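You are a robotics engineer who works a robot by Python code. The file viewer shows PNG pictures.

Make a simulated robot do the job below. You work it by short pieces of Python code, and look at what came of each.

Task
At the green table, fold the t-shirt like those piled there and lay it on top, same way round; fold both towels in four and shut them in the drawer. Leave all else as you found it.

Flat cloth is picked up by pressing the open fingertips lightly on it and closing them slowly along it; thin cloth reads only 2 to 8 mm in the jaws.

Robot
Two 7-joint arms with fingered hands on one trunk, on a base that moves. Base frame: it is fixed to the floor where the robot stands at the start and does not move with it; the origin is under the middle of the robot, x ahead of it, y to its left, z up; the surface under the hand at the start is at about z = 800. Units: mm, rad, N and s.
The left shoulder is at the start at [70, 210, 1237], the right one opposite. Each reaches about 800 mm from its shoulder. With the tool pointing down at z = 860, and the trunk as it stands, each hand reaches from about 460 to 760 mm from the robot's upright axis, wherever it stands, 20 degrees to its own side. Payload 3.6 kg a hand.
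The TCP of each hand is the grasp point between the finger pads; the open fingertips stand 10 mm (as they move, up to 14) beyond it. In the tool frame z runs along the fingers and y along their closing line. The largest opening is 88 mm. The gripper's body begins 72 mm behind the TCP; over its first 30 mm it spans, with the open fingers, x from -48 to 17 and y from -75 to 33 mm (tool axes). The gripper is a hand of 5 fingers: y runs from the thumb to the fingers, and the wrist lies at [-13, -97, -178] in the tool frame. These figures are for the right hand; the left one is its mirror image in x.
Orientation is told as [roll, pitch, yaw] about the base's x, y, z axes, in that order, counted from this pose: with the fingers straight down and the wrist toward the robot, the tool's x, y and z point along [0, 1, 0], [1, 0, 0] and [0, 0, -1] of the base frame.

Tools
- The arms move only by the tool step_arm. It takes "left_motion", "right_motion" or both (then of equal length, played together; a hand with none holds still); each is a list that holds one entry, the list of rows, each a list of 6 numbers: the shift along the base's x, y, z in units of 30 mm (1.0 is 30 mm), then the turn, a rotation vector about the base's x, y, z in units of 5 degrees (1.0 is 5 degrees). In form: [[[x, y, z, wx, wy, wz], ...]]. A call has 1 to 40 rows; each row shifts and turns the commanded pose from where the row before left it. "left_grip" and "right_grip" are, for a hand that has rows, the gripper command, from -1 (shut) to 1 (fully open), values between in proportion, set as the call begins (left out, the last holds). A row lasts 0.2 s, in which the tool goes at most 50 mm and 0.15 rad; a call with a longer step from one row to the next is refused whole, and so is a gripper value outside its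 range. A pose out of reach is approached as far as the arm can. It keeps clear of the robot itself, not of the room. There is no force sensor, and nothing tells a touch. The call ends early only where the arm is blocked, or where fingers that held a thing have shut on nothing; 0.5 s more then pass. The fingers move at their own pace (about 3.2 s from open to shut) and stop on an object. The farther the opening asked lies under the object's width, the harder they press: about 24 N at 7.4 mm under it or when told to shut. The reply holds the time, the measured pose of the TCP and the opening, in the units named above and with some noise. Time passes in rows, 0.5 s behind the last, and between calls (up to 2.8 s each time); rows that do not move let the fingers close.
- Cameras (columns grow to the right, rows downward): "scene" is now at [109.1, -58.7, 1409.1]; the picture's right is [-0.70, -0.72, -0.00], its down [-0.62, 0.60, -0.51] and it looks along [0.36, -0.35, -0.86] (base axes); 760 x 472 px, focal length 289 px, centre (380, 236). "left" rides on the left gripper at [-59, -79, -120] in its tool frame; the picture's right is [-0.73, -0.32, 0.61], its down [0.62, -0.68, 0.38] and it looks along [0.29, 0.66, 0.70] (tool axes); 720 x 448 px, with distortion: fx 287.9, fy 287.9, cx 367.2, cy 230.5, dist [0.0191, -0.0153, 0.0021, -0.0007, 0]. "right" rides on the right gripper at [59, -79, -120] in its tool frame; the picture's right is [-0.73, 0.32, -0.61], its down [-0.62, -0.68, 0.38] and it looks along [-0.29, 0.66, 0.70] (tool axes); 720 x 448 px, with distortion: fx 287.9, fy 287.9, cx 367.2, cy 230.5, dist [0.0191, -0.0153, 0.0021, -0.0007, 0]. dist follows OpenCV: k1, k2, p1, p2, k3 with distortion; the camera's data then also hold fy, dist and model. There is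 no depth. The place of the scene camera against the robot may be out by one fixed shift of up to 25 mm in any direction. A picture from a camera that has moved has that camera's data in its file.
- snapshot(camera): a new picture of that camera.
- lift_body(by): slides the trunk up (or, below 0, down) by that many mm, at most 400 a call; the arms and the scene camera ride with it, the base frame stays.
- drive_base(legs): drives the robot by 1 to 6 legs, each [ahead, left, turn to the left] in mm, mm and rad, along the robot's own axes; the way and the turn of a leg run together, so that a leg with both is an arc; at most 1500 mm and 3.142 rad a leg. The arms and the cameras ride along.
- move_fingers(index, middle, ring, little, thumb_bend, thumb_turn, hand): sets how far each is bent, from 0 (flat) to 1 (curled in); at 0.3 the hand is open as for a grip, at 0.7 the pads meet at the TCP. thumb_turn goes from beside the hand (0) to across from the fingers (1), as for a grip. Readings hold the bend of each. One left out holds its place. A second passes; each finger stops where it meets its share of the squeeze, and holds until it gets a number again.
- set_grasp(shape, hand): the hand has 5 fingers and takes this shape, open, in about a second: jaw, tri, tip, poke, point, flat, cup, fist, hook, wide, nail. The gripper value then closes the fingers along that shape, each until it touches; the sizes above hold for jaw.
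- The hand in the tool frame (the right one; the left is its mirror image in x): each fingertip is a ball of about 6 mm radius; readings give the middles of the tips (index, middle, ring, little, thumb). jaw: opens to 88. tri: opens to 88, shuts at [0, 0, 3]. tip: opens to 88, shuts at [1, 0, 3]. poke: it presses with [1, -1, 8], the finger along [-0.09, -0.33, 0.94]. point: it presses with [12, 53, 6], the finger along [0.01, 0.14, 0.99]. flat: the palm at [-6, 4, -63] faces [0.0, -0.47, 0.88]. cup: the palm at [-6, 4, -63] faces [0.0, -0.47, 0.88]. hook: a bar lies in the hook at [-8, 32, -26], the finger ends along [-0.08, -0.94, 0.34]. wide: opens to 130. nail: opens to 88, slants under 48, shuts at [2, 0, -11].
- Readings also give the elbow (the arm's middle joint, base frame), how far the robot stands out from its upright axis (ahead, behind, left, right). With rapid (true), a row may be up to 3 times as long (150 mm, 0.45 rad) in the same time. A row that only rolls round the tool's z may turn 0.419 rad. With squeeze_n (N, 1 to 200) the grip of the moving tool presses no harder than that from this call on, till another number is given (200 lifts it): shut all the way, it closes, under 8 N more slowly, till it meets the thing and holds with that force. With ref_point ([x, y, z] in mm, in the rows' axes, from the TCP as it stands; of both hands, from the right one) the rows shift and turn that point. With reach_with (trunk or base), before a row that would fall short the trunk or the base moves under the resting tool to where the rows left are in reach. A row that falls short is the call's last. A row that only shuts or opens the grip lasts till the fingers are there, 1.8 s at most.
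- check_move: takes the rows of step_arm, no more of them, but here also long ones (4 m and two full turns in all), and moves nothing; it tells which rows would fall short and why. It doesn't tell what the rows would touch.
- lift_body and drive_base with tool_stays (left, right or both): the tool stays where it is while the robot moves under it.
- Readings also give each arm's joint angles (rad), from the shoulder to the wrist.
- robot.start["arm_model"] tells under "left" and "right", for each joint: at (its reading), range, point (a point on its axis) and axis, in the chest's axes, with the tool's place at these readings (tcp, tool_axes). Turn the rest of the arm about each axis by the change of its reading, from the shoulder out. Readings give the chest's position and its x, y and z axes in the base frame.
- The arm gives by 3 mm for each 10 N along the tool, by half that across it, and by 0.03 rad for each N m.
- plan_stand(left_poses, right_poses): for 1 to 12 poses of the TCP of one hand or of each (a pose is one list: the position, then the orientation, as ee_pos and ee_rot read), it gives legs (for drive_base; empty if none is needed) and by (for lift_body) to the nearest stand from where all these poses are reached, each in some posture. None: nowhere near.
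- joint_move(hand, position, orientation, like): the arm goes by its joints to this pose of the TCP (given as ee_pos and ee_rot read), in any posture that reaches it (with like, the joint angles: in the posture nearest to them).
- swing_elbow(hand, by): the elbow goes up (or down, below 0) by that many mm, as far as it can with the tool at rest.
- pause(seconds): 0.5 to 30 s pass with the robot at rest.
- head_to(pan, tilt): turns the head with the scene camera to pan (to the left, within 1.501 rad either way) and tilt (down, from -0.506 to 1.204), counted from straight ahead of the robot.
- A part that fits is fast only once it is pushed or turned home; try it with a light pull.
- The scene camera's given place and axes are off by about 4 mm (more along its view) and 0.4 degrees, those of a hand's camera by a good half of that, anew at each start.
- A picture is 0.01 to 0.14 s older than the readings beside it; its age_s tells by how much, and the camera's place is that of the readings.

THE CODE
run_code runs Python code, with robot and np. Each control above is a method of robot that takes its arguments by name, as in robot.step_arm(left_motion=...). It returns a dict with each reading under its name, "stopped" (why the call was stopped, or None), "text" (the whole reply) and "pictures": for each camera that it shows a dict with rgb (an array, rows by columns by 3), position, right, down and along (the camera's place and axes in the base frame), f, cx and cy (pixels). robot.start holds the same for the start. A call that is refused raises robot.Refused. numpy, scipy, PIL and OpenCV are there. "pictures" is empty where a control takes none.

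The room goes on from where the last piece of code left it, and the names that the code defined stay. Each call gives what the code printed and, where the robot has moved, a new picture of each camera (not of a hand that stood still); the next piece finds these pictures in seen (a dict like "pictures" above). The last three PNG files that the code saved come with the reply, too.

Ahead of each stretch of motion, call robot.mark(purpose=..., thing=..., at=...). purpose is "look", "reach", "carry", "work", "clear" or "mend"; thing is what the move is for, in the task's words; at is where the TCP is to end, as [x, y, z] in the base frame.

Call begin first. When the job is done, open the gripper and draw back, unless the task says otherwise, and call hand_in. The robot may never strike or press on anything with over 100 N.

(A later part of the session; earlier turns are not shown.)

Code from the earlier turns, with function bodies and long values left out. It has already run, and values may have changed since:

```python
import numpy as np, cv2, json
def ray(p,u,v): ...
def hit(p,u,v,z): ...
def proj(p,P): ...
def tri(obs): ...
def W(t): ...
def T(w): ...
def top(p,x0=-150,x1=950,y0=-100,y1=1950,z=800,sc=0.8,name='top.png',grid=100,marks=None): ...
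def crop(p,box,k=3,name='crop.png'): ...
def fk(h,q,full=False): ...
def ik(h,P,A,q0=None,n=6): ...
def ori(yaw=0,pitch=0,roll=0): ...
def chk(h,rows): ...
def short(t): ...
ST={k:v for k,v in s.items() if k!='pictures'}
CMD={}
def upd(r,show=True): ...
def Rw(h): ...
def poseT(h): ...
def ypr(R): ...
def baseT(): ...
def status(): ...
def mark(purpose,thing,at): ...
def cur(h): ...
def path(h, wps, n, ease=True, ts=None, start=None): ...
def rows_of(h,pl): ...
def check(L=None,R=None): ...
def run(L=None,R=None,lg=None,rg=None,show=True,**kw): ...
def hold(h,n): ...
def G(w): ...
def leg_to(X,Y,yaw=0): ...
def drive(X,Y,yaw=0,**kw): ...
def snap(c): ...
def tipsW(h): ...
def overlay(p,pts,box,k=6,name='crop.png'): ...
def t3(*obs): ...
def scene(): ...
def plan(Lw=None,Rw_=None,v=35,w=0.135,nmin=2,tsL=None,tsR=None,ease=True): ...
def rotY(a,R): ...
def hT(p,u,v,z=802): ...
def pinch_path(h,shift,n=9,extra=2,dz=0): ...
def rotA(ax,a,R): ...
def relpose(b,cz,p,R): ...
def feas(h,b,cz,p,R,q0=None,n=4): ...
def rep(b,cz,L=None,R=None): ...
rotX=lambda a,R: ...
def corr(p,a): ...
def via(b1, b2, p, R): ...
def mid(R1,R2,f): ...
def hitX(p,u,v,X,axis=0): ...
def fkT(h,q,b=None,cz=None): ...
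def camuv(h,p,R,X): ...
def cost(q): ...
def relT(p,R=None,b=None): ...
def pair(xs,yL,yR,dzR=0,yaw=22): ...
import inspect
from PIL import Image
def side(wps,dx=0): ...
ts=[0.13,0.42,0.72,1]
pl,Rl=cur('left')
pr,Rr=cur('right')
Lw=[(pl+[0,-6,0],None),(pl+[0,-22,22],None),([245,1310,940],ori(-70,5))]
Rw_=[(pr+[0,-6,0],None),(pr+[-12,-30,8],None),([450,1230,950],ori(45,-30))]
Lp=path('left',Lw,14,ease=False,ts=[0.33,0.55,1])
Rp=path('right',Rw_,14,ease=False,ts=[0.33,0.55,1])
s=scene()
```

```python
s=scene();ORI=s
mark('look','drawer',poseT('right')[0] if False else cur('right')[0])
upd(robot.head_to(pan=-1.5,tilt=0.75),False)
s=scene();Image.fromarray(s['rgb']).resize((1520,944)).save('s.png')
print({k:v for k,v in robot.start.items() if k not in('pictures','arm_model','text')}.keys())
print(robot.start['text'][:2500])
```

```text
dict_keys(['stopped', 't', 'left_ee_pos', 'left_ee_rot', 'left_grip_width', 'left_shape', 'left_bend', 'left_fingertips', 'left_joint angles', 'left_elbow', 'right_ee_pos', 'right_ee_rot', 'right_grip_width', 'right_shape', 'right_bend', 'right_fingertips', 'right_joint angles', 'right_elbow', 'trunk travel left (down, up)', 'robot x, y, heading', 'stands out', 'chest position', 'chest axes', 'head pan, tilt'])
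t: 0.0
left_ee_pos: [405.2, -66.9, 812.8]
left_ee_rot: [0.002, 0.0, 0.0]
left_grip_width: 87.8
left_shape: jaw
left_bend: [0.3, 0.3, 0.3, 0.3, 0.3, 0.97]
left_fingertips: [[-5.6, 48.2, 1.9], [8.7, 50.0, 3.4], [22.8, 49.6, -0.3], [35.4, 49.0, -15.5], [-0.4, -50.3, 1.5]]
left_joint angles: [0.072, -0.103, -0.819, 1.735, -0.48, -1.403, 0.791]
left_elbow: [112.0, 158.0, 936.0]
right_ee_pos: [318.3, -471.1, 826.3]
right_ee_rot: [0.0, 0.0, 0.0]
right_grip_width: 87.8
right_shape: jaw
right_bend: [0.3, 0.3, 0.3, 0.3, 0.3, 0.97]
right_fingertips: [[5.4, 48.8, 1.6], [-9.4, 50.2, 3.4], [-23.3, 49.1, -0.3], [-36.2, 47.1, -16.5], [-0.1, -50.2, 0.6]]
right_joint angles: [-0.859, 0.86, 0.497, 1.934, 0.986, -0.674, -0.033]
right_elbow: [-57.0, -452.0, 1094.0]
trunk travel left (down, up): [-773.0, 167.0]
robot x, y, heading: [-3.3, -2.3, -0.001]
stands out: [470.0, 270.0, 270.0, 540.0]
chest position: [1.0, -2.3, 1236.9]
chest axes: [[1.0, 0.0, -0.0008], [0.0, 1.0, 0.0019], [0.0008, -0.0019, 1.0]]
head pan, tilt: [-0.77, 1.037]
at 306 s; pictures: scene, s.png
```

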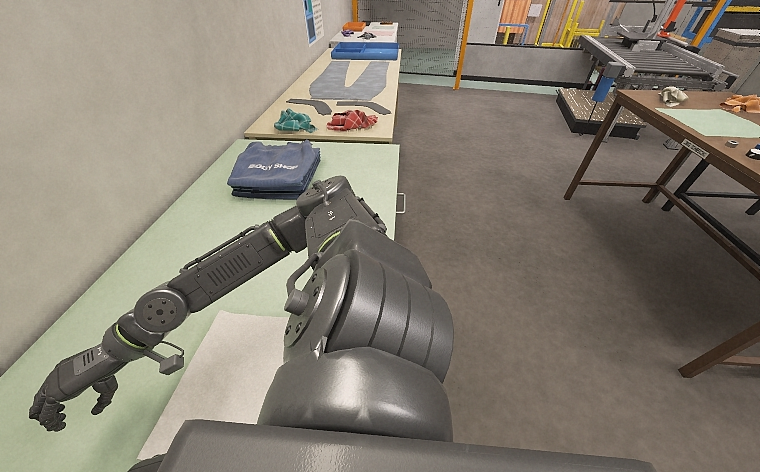

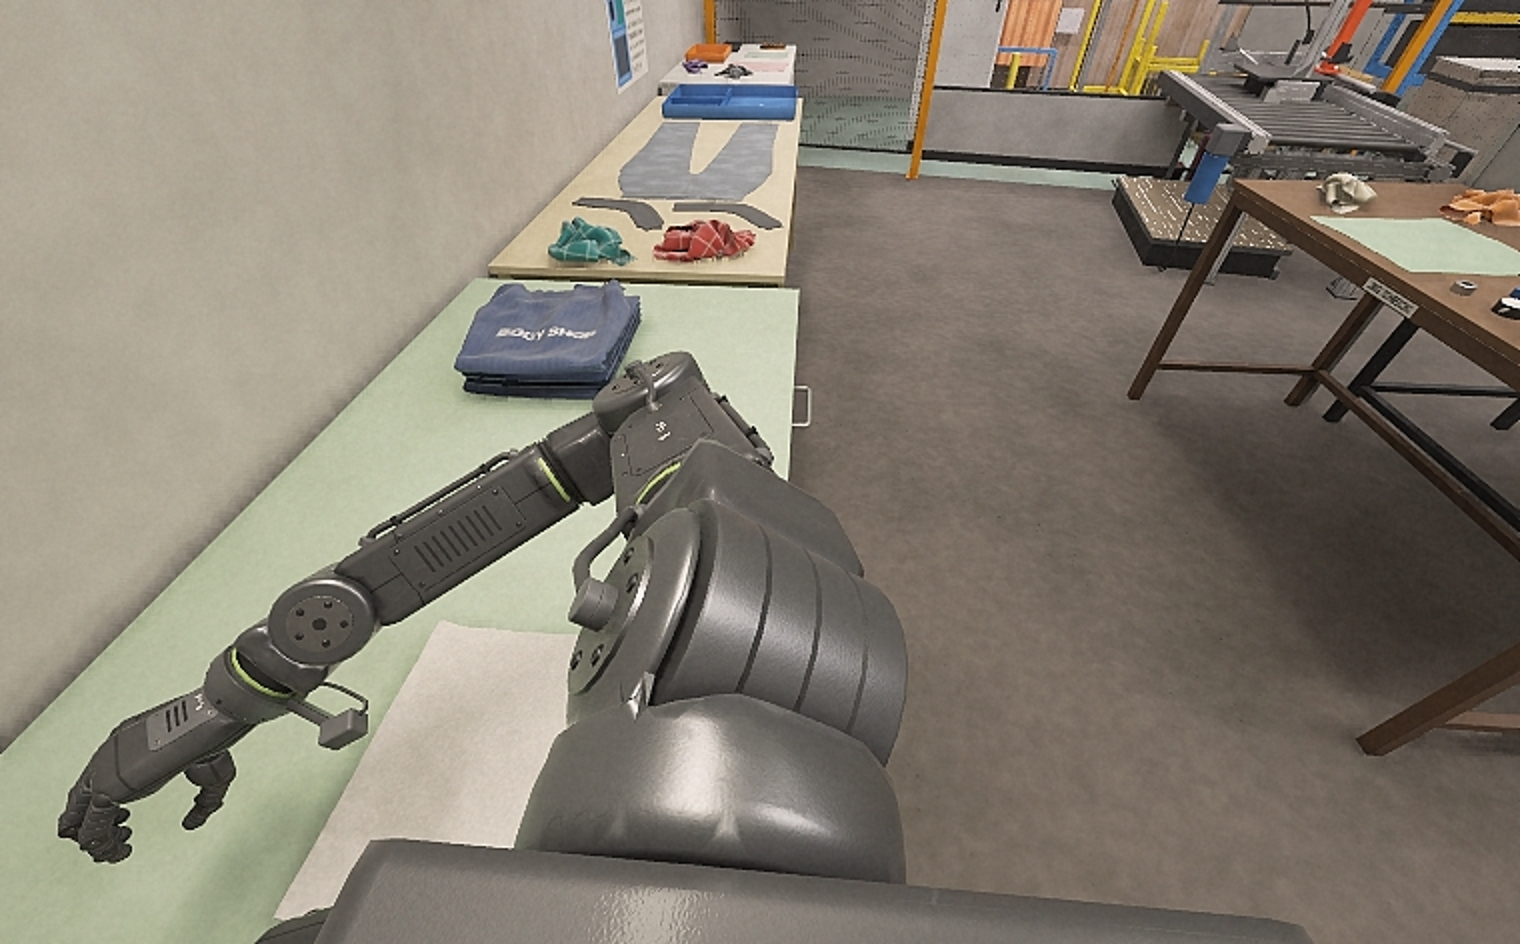

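```python
print(hT(s,567,199,0).round(),hT(s,686,376,0).round(),hT(s,617,90,800).round(),hT(s,759,175,800).round())
for z in (640,660,680,700): print(z,hT(s,404.5,193.5,z).round(),hT(s,404,212.5,z).round(),hT(s,397,193.5,z).round())
print(ST['stands out'],ST['trunk travel left (down, up)'])
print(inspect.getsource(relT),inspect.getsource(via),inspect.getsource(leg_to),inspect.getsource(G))
```

```text
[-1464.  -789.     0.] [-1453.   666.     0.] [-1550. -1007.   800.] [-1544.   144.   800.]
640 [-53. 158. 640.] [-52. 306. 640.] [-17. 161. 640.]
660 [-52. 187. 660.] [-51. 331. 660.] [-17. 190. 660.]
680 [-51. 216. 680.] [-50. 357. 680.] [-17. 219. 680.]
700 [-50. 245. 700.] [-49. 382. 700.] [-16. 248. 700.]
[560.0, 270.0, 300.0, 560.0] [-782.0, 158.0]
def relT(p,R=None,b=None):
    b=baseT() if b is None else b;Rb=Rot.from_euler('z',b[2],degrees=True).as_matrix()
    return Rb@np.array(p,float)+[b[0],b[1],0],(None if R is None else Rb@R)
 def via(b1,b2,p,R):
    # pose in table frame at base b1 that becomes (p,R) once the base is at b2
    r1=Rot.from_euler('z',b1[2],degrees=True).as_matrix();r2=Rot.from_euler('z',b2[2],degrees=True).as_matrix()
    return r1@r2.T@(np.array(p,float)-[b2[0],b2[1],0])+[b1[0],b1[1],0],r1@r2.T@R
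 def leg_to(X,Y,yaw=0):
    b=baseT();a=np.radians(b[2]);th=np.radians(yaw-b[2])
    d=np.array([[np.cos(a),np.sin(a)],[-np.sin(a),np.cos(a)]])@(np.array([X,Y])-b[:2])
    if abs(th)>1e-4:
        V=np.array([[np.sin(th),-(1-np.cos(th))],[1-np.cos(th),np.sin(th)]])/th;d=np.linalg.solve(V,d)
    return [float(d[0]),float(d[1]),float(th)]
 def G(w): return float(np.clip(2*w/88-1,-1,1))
at 306 s; pictures: none, as the robot has not moved
```

```python
B=(-640,420,0)
pL,RL=relT([430,250,1090],ori(-20,-15));pR,RR=relT([510,-158,1010],ori(0,-62))
mark('reach','drawer',[-130,262,740])
Lp,Rp=plan([(pL,RL)],[(pR,RR)],v=42,w=0.14)
print(len(Lp))
if check(Lp,Rp):
    run(Lp,Rp)
    upd(robot.head_to(pan=0,tilt=0.8),False)
    drive(*B)
    s=scene();Image.fromarray(s['rgb']).resize((1520,944)).save('s.png')
```

```text
13
left hand would fall short: row 7, 8, 9, 10, 11 (row 7: joint 4 at its end (1 is at the shoulder); short by 18.0 mm and 0.035 rad; another posture of the arm reaches the last pose; with reach_with the robot looks for a place from which the rows are in reach)
at 306 s; pictures: scene
```

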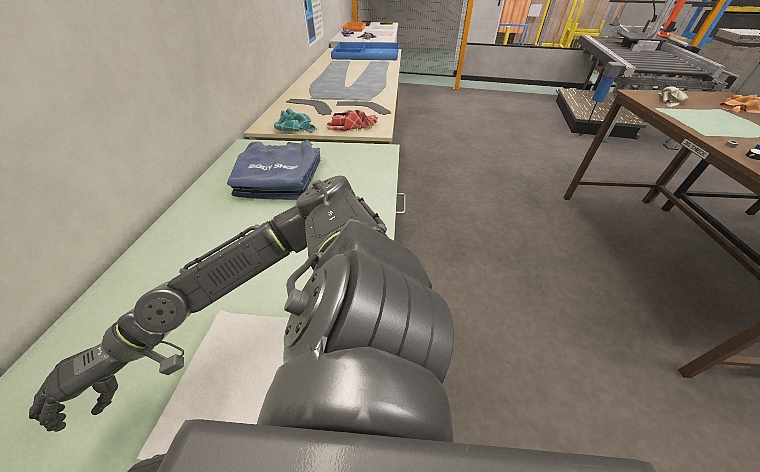

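```python
pL,RL=relT([480,230,1040],ori(-22,-12));pm,Rm=relT([420,30,985],ori(-48,-2))
Lp,Rp=plan([(pm,Rm),(pL,RL)],[(pR,RR)],v=45,w=0.14)
print(len(Lp))
if check(Lp,Rp):
    run(Lp,Rp)
    upd(robot.head_to(pan=0,tilt=0.8),False)
    drive(*B)
    s=scene();Image.fromarray(s['rgb']).resize((1520,944)).save('s.png')
```

```text
12
every row is in reach
l [ 415.7 1661.7 1040.3] [-22.1 -12.1  -0. ] w 27.3 elb [  99. 1938. 1221.] q [ 1.27  1.35 -1.43  2.27  0.84 -0.8   0.8 ]
r [ 444.4 1275.  1009. ] [  0.  -61.7  -0.3] w 25.4 elb [ -45. 1255.  943.] q [-0.26 -0.09 -0.08  2.14 -0.23 -0.17  0.11]
base [-6.4900e+01  1.4359e+03 -2.0000e-01] chest z 1245.8 t 309.5
l [-162.3  648.  1040.8] [-21.6 -12.1   0. ] w 27.3 elb [-480.  922. 1221.] q [ 1.27  1.35 -1.43  2.27  0.84 -0.8   0.8 ]
r [-130.7  261.4 1008.7] [  0.4 -61.7  -0.2] w 25.4 elb [-619.  237.  943.] q [-0.26 -0.09 -0.08  2.14 -0.22 -0.17  0.11]
base [-6.396e+02  4.188e+02  2.000e-01] chest z 1245.8 t 317.9
at 318 s; pictures: scene, right, left, s.png
```

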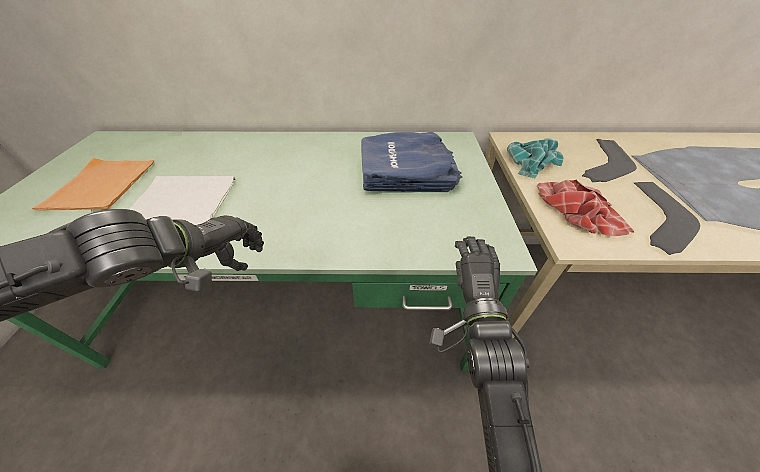

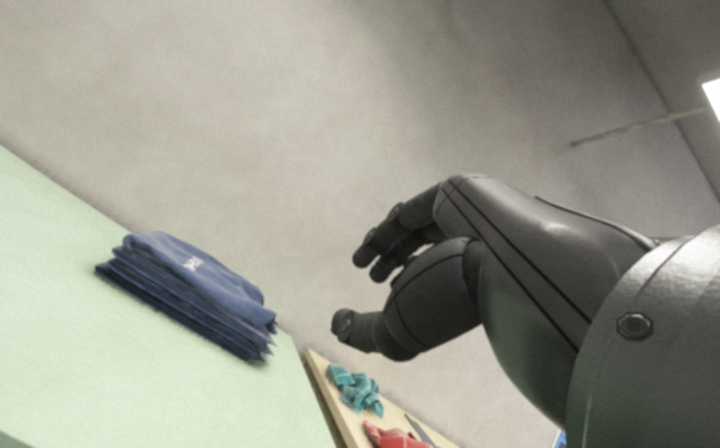

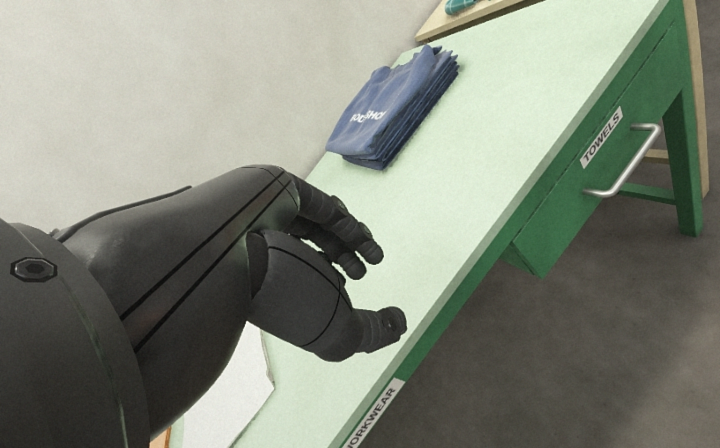

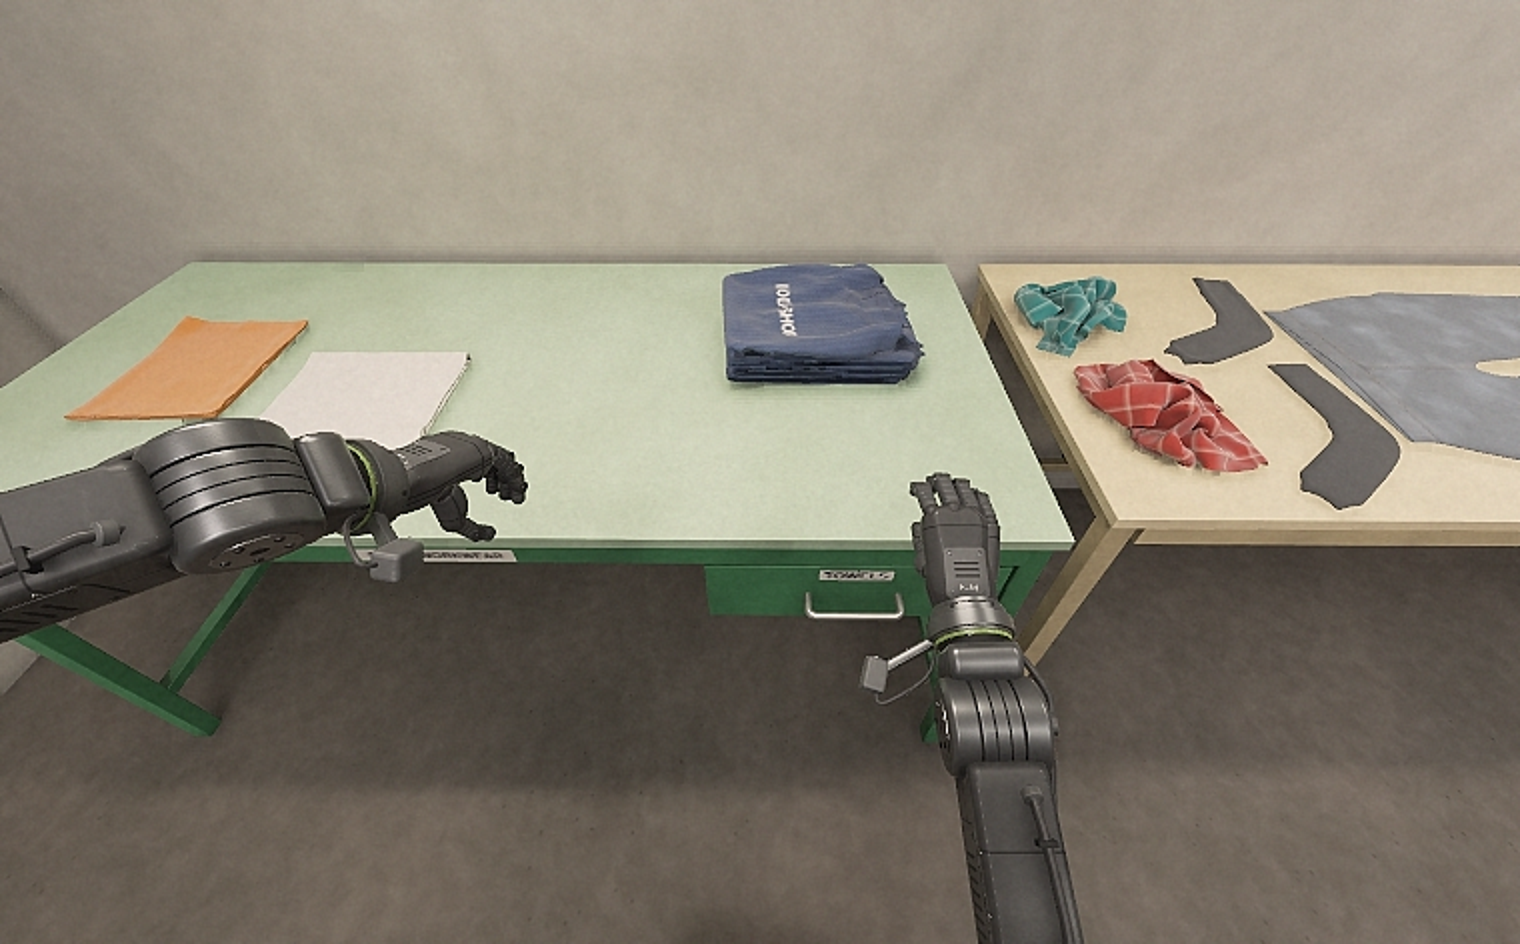

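```python
s0=s;l0=snap('left')
upd(robot.lift_body(by=-280));CMD.clear()
upd(robot.set_grasp(shape='hook',hand='right'))
s=scene();r=snap('right');l=snap('left')
print(np.round(ST['right_fingertips']))
crop(s,(300,150,600,350),4,'s.png');crop(r,(0,150,480,448),3,'r.png');crop(l0,(560,90,700,230),6,'l.png')
```

```text
l [-162.7  647.6  761.6] [-21.6 -12.1   0. ] w 27.3 elb [-480.  922.  942.] q [ 1.28  1.35 -1.44  2.28  0.84 -0.81  0.8 ]
r [-131.1  261.6  729.5] [  0.4 -61.7  -0.3] w 25.4 elb [-619.  237.  663.] q [-0.26 -0.09 -0.08  2.15 -0.23 -0.17  0.12]
base [-6.397e+02  4.187e+02  2.000e-01] chest z 966.0 t 321.9
l [-162.6  647.7  761. ] [-21.6 -12.1   0. ] w 27.3 elb [-480.  922.  942.] q [ 1.28  1.35 -1.44  2.27  0.84 -0.8   0.8 ]
r [-131.   261.6  728.9] [  0.4 -61.7  -0.3] w 40.2 elb [-619.  237.  664.] q [-0.26 -0.09 -0.08  2.15 -0.24 -0.17  0.12]
base [-6.397e+02  4.187e+02  2.000e-01] chest z 966.0 t 323.5
[[  5.  28. -15.]
 [ -8.  32.  -8.]
 [-24.  30. -11.]
 [-40.  22. -25.]
 [ 41.  41. -35.]]
at 324 s; pictures: scene, right, left, s.png, r.png, l.png
```

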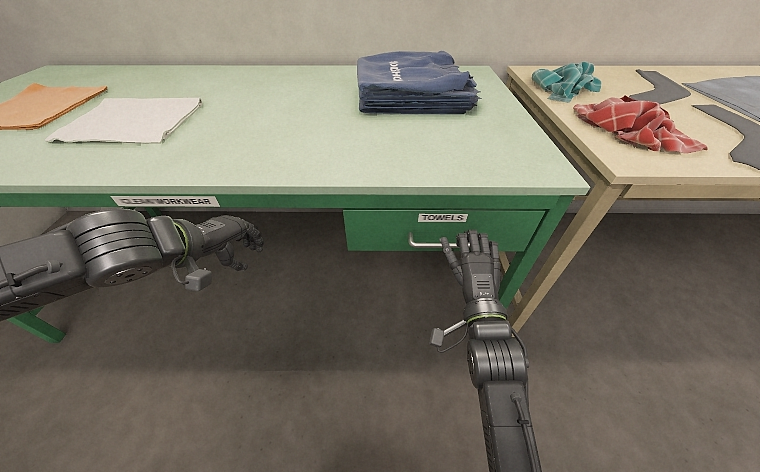

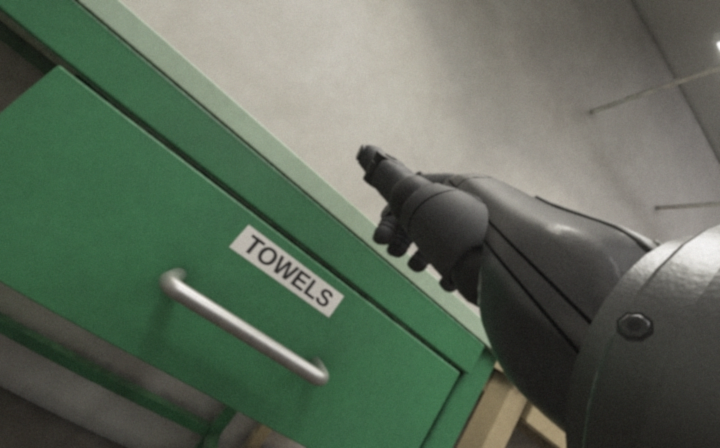

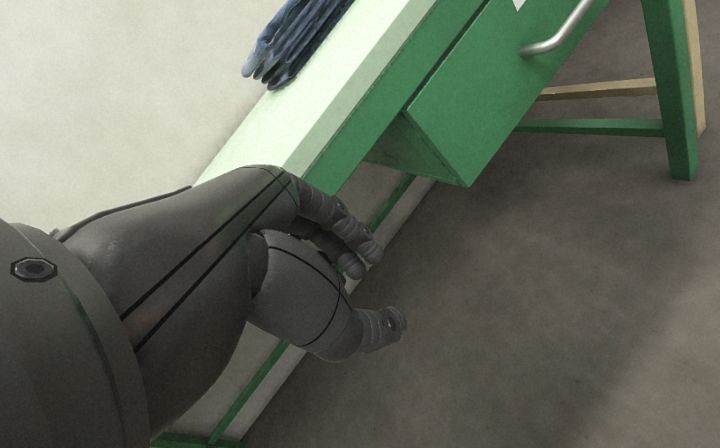

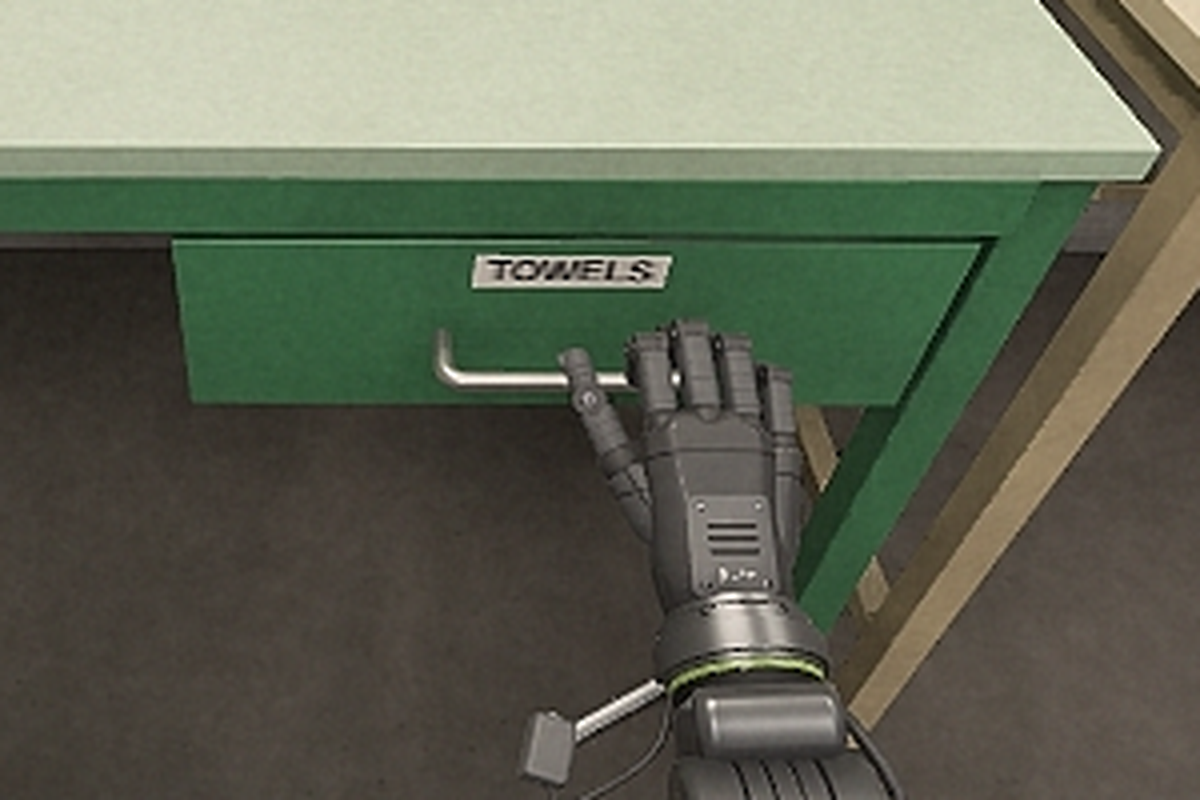

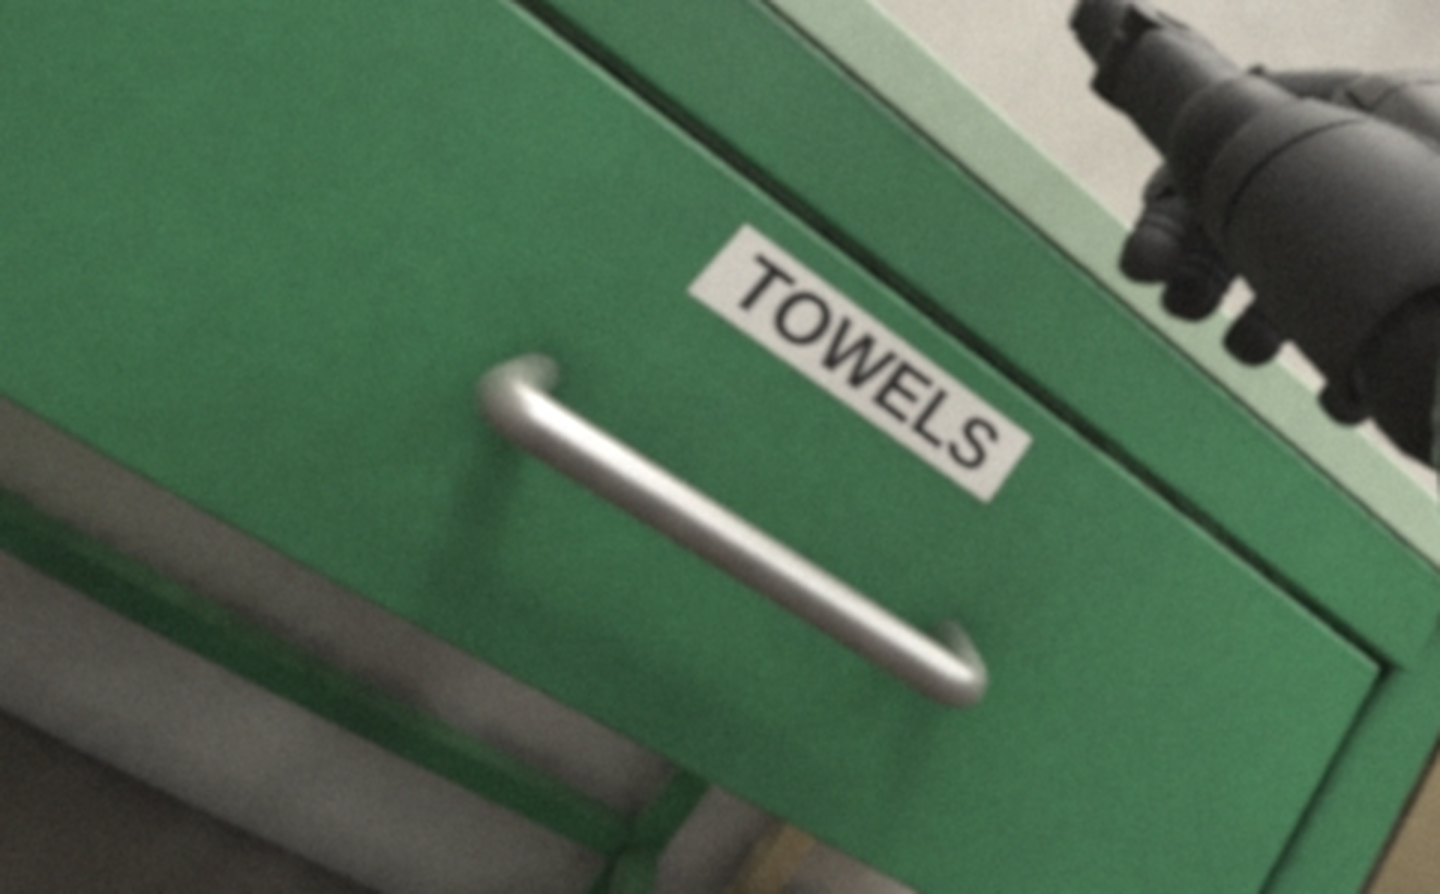

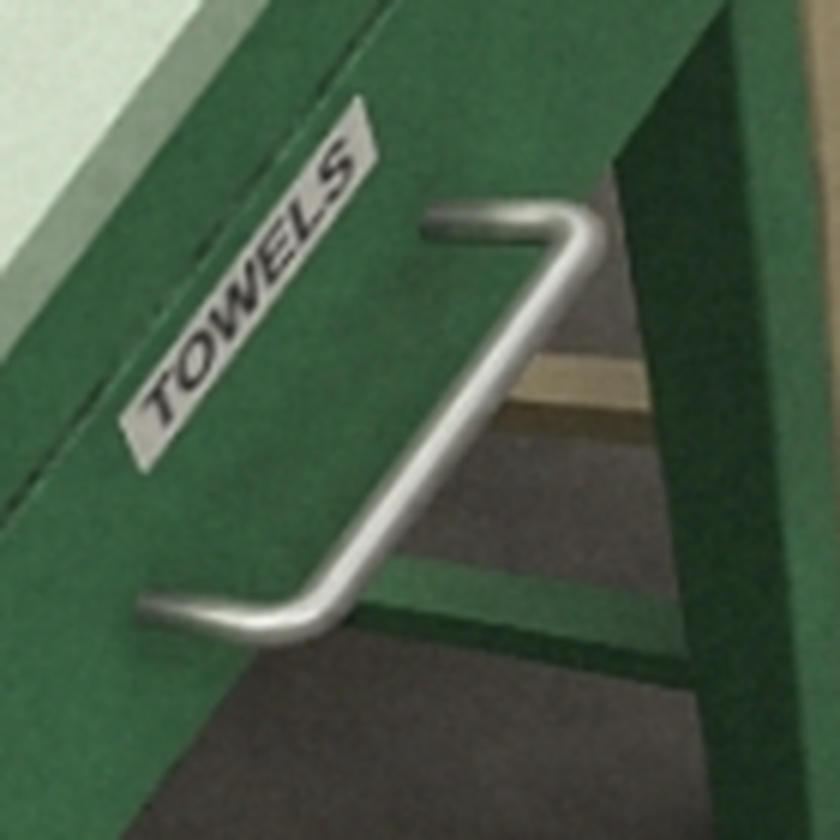

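```python
R_=lambda u,v:(r,u/3,150+v/3); L_=lambda u,v:(l0,560+u/6,90+v/6); S_=lambda u,v:(s,300+u/4,150+v/4)
print('bar left');t3(R_(505,395),L_(300,622),S_(447,378))
print('bar right');t3(R_(965,685),L_(585,222))
print('foot left');t3(R_(538,370),L_(142,607),S_(443,335))
print('foot right');t3(R_(950,633),L_(425,220))
print('label');t3(R_(688,291),L_(145,474),S_(472,289));t3(R_(988,502),L_(378,157),S_(665,289))
print('front top-left');t3((r,59,66),(l,407,110),S_(172,240));print('top right');t3(R_(1380,668),S_(984,243))
print('bottom-left');t3((l,469,186),S_(192,403))
print(hT(s,450,186.5,800.5))
```

```text
bar left
[-42.8 338.7 662.4] [1.4 1.2 0.9]
bar right
[-41.5 202.2 661.5] [2.4 2.4]
foot left
[ -5.1 340.1 661.4] [0.9 1.  1.7]
foot right
[ -5.  200.2 661.8] [0.3 0.3]
label
[ -6.1 324.8 700.1] [1.  0.7 0.2]
[ -5.4 213.5 700.2] [2.  0.7 1.3]
front top-left
[ -1.2 496.8 733.5] [0.3 0.6 0.4]
top right
[ -1.3  39.6 733.3] [1.2 1.2]
bottom-left
[ -4.9 495.8 599.3] [1. 1.]
[ -4.05739747 267.33330084 800.5       ]
at 324 s; pictures: none, as the robot has not moved
```

```python
print(hT(l,362,160,605),ST['right_bend'])
Rh=ori(13,-68)
mark('reach','drawer',[-23.5,280,622])
Rp=plan(None,[([-60,276,680],ori(10,-67)),([-25,280,656],Rh)],v=20)[1]
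if check(None,Rp): run(None,Rp)
s=scene();r=snap('right');l=snap('left')
print(T(tipsW('right')).round(1))
crop(r,(200,80,520,320),4,'r.png');crop(l,(470,0,650,110),6,'l.png')
```

```text
[308.31624108 500.22904298 605.        ] [0.59, 0.51, 0.53, 0.62, 0.73, 0.13]
every row is in reach
l [-162.6  647.6  760.9] [-21.6 -12.1   0. ] w 27.3 elb [-480.  922.  942.] q [ 1.28  1.35 -1.44  2.28  0.84 -0.8   0.8 ]
r [-24.4 279.9 655.4] [ 13.  -67.9   0. ] w 39.8 elb [-507.  179.  666.] q [ 0.11  0.11 -0.17  1.46 -0.11  0.28  0.24]
base [-6.397e+02  4.187e+02  2.000e-01] chest z 966.0 t 326.4
[[-28.5 284.5 687.2]
 [-18.5 272.8 687.7]
 [-21.1 255.3 684.8]
 [-31.5 238.2 681.8]
 [-50.1 316.7 706.7]]
at 326 s; pictures: scene, right, r.png, l.png
```

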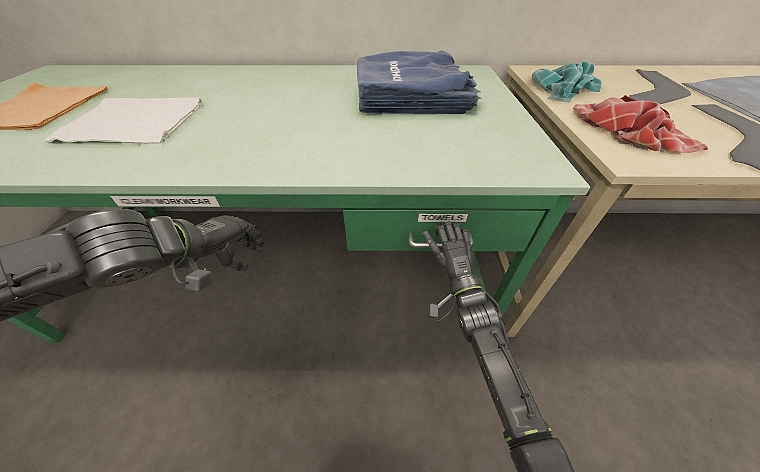

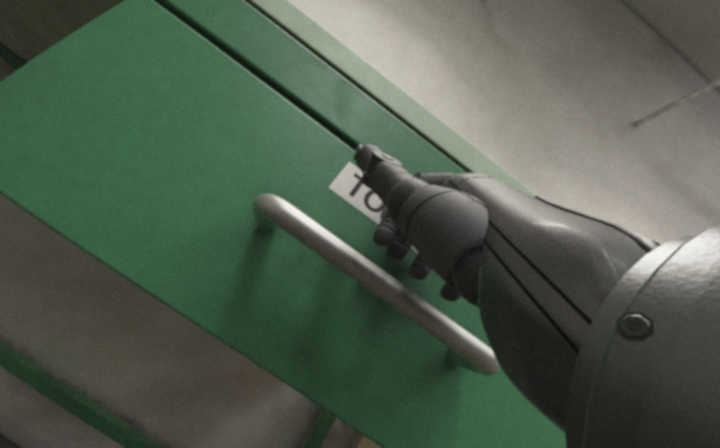

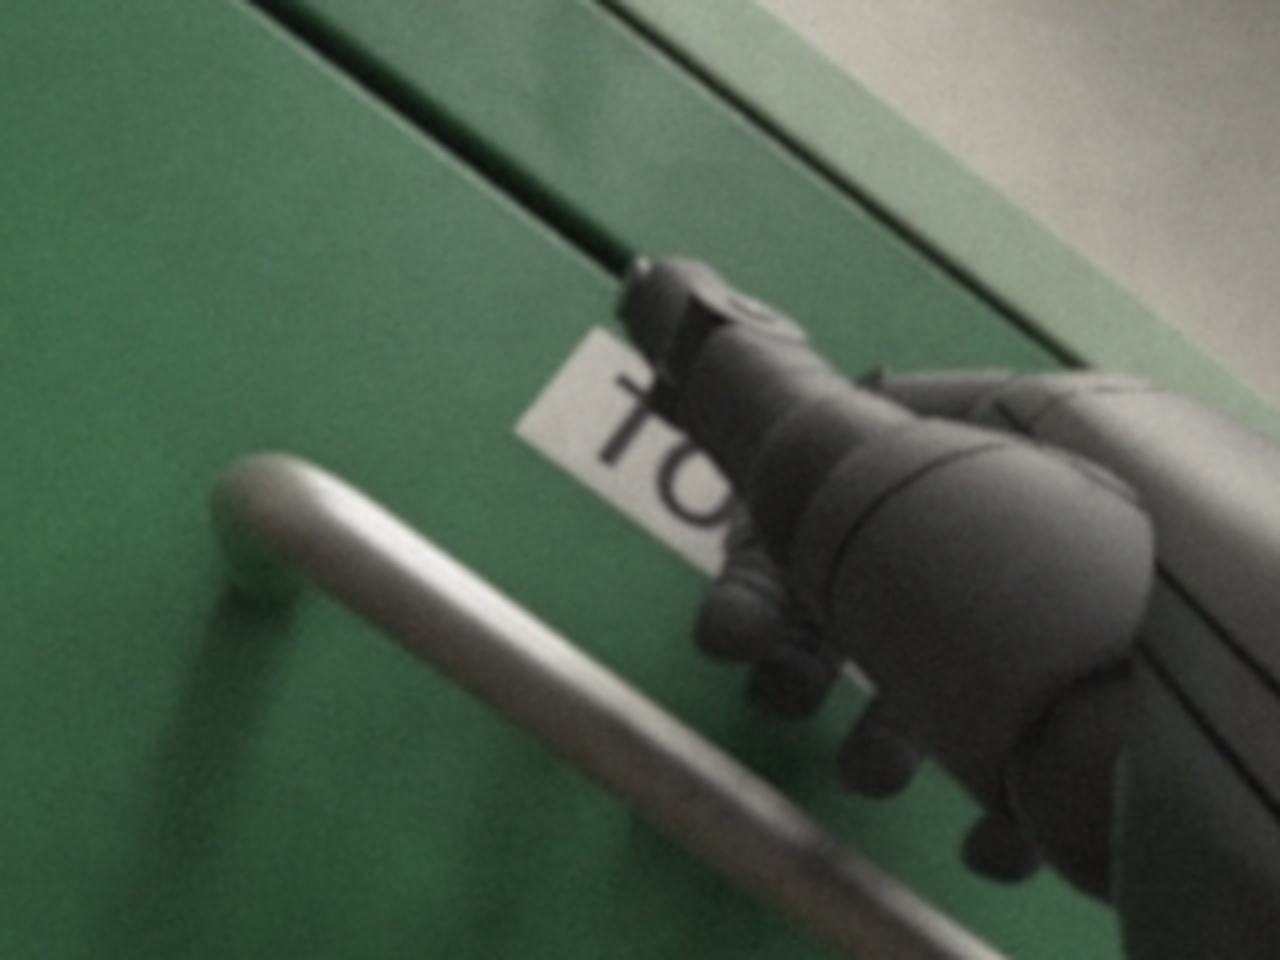

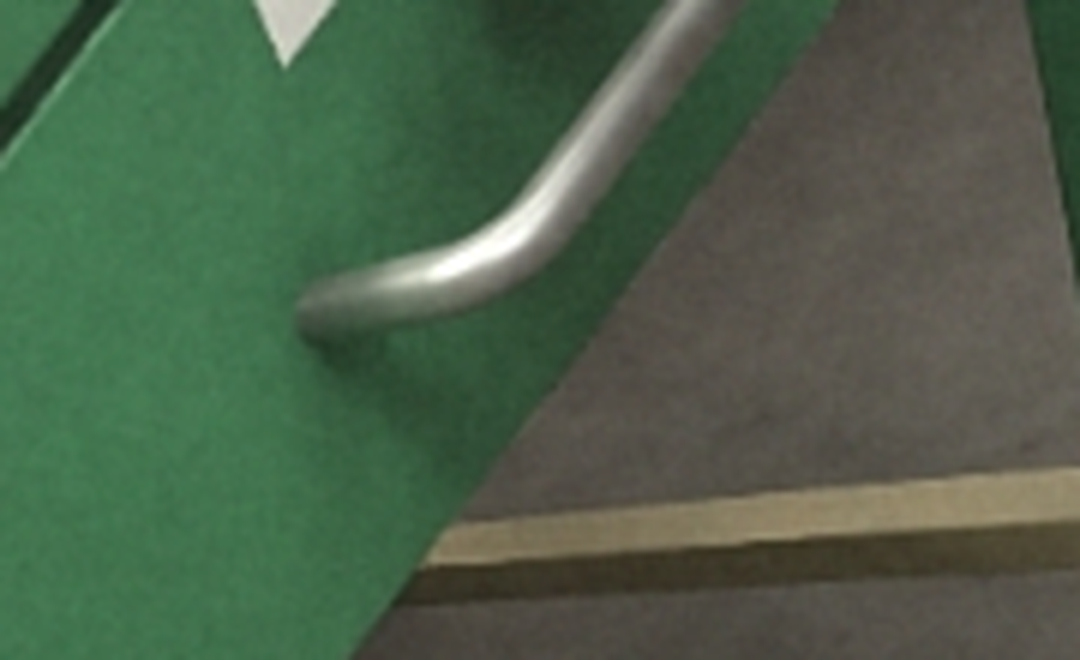

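```python
Rp=plan(None,[([-23.6,280,622.5],Rh)],v=12,nmin=4)[1]
run(None,Rp)
print(T(tipsW('right')).round(1))
r=snap('right');crop(r,(200,80,520,320),3,'r0.png')
```

```text
l [-162.7  647.6  761. ] [-21.6 -12.1   0. ] w 27.3 elb [-480.  922.  942.] q [ 1.28  1.35 -1.44  2.28  0.84 -0.8   0.8 ]
r [-22.5 280.8 623.1] [ 13.1 -67.9  -0.1] w 39.8 elb [-500.  186.  667.] q [ 0.14  0.09 -0.16  1.32 -0.11  0.4   0.22]
base [-6.397e+02  4.187e+02  2.000e-01] chest z 966.1 t 327.6
[[-26.6 285.4 654.9]
 [-16.6 273.8 655.4]
 [-19.2 256.3 652.5]
 [-29.7 239.2 649.5]
 [-48.2 317.7 674.3]]
at 328 s; pictures: scene, right, r0.png
```

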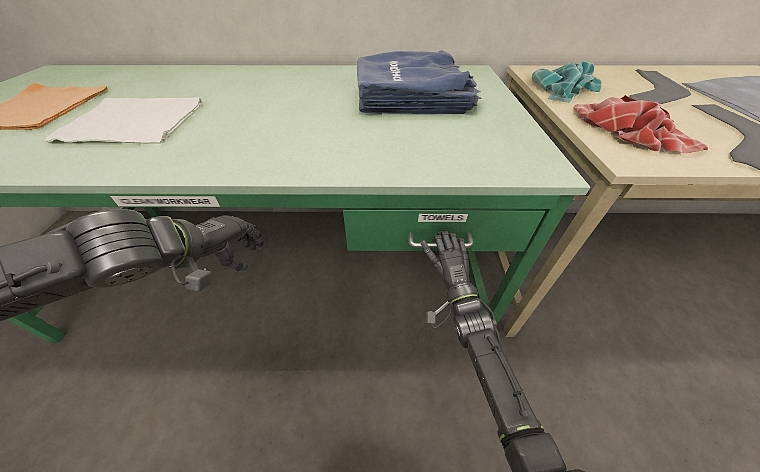

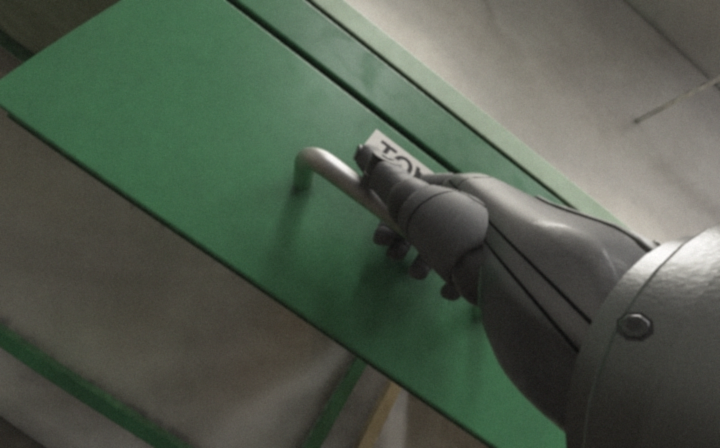

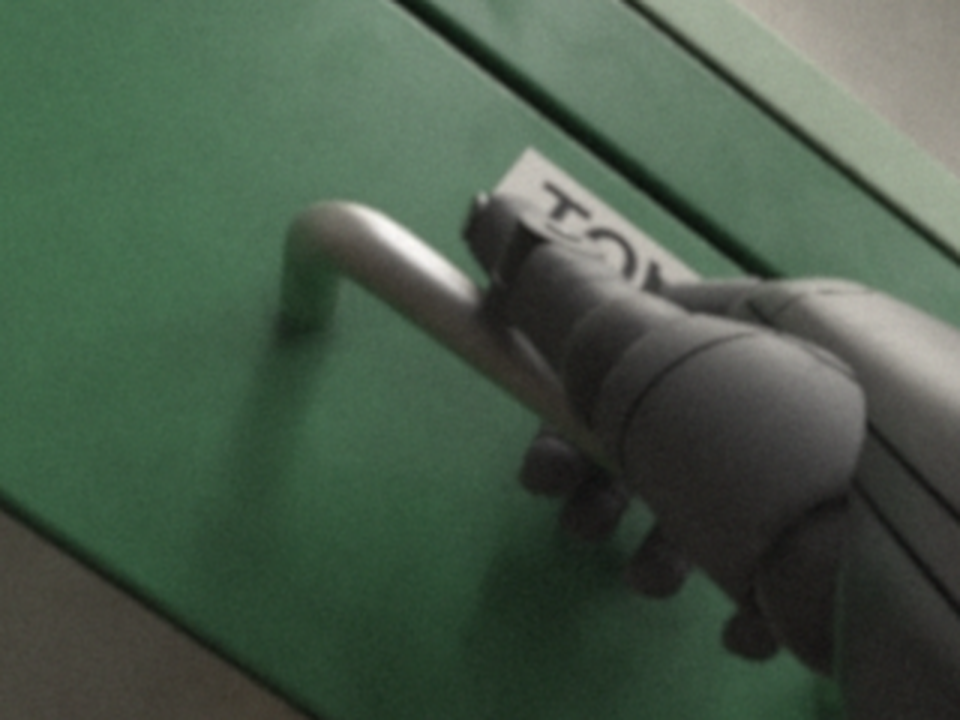

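```python
mark('work','drawer',[-280,280,622.5])
p0=np.array([-23.6,280,622.5])
xs=[1,2,4,6,8]+list(np.cumsum([6,10,14,18,22,24,24,24,24,24,22,18,14,8])+8)
Rp=[(p0+[-x,0,0],Rh) for x in xs];print(xs[-1])
if check(None,Rp): run(None,Rp,rg=-1)
print(T(tipsW('right')).round(1))
s=scene();crop(s,(280,170,680,430),3,'s.png')
```

```text
260
every row is in reach
l [-161.9  648.3  760.2] [-21.6 -12.1   0. ] w 27.3 elb [-480.  922.  942.] q [ 1.28  1.35 -1.44  2.27  0.84 -0.8   0.8 ]
r [-278.7  281.1  625.7] [ 13.7 -66.8  -0.8] w 12.1 elb [-743.  183.  713.] q [-0.7   0.09 -0.11  2.   -0.16  0.52  0.15]
base [-6.397e+02  4.187e+02  2.000e-01] chest z 966.2 t 333.3
[[-304.5  282.6  646.9]
 [-311.6  265.6  649.7]
 [-310.4  249.7  648.6]
 [-300.2  237.1  646.9]
 [-302.1  310.1  680.4]]
at 333 s; pictures: scene, right, s.png
```

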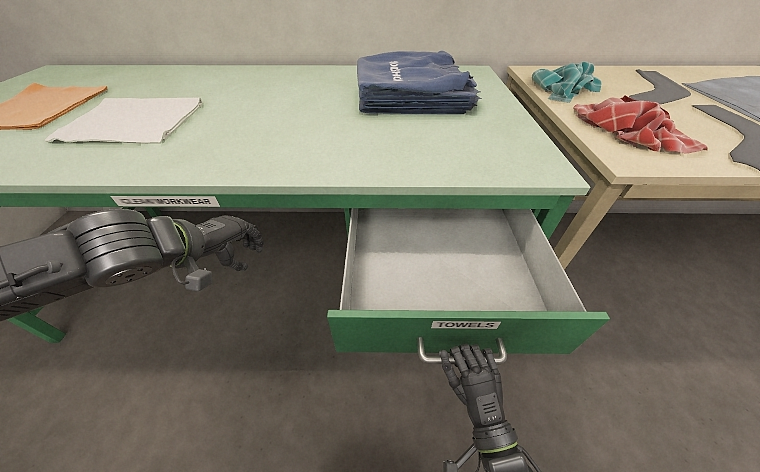

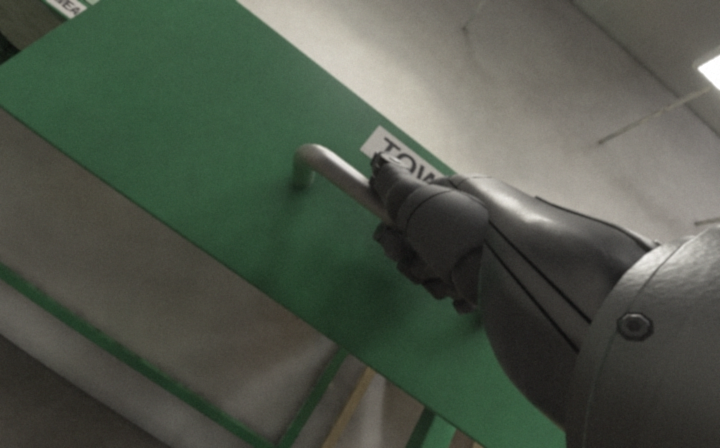

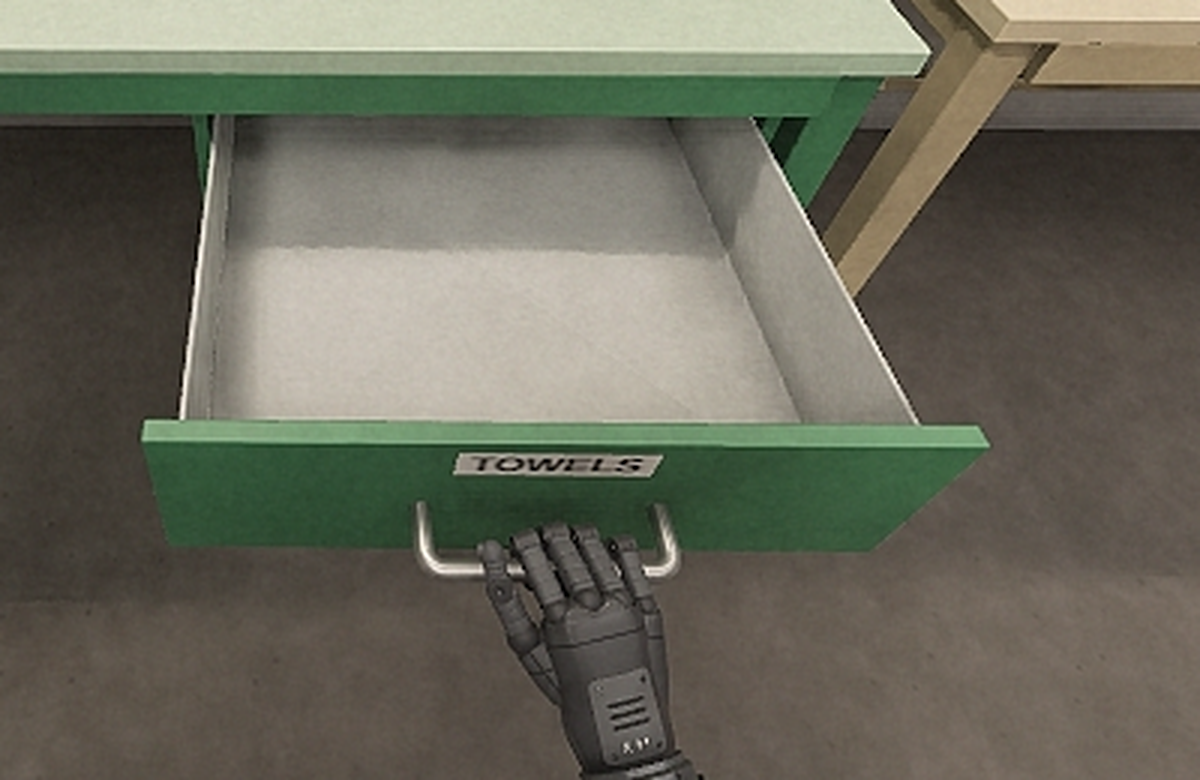

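```python
S_=lambda u,v,z:hT(s,280+u/3,170+v/3,z).round()
print('front top',S_(143,440,733),S_(990,446,733),S_(145,421,733))
for z in (715,725): print('wall tops',z,S_(183,418,z),S_(216,118,z),S_(916,423,z),S_(753,118,z))
for z in (605,612,620): print('floor',z,S_(211,418,z),S_(234,118,z),S_(801,423,z),S_(668,118,z))
mark('work','drawer',[-345,280,622.5])
xs=260+np.cumsum([5,8,10,10,10,9,7,4])
Rp=[(p0+[-x,0,0],Rh) for x in xs]
if check(None,Rp): run(None,Rp)
print(Rp[-1][0])
s=scene();crop(s,(280,170,680,472),3,'s.png')
```

```text
front top [-265.  497.  733.] [-267.   41.  733.] [-254.  498.  733.]
wall tops 715 [-242.  480.  715.] [ 23. 479. 715.] [-243.   60.  715.] [ 24.  56. 715.]
wall tops 725 [-247.  478.  725.] [ 11. 478. 725.] [-249.   68.  725.] [ 13.  64. 725.]
floor 605 [-178.  476.  605.] [151. 478. 605.] [-181.   55.  605.] [153.  52. 605.]
floor 612 [-182.  476.  612.] [143. 477. 612.] [-185.   59.  612.] [145.  56. 612.]
floor 620 [-187.  475.  620.] [134. 476. 620.] [-189.   65.  620.] [135.  62. 620.]
every row is in reach
l [-162.1  648.3  760.3] [-21.6 -12.1   0. ] w 27.3 elb [-480.  922.  942.] q [ 1.28  1.35 -1.44  2.27  0.84 -0.8   0.8 ]
r [-341.3  280.5  626.7] [ 13.2 -66.7  -0.6] w 9.4 elb [-785.  162.  750.] q [-0.88  0.16 -0.16  2.05  0.    0.65 -0.03]
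base [-6.396e+02  4.188e+02  2.000e-01] chest z 965.9 t 335.5
[-346.6  280.   622.5]
at 336 s; pictures: scene, right, s.png
```

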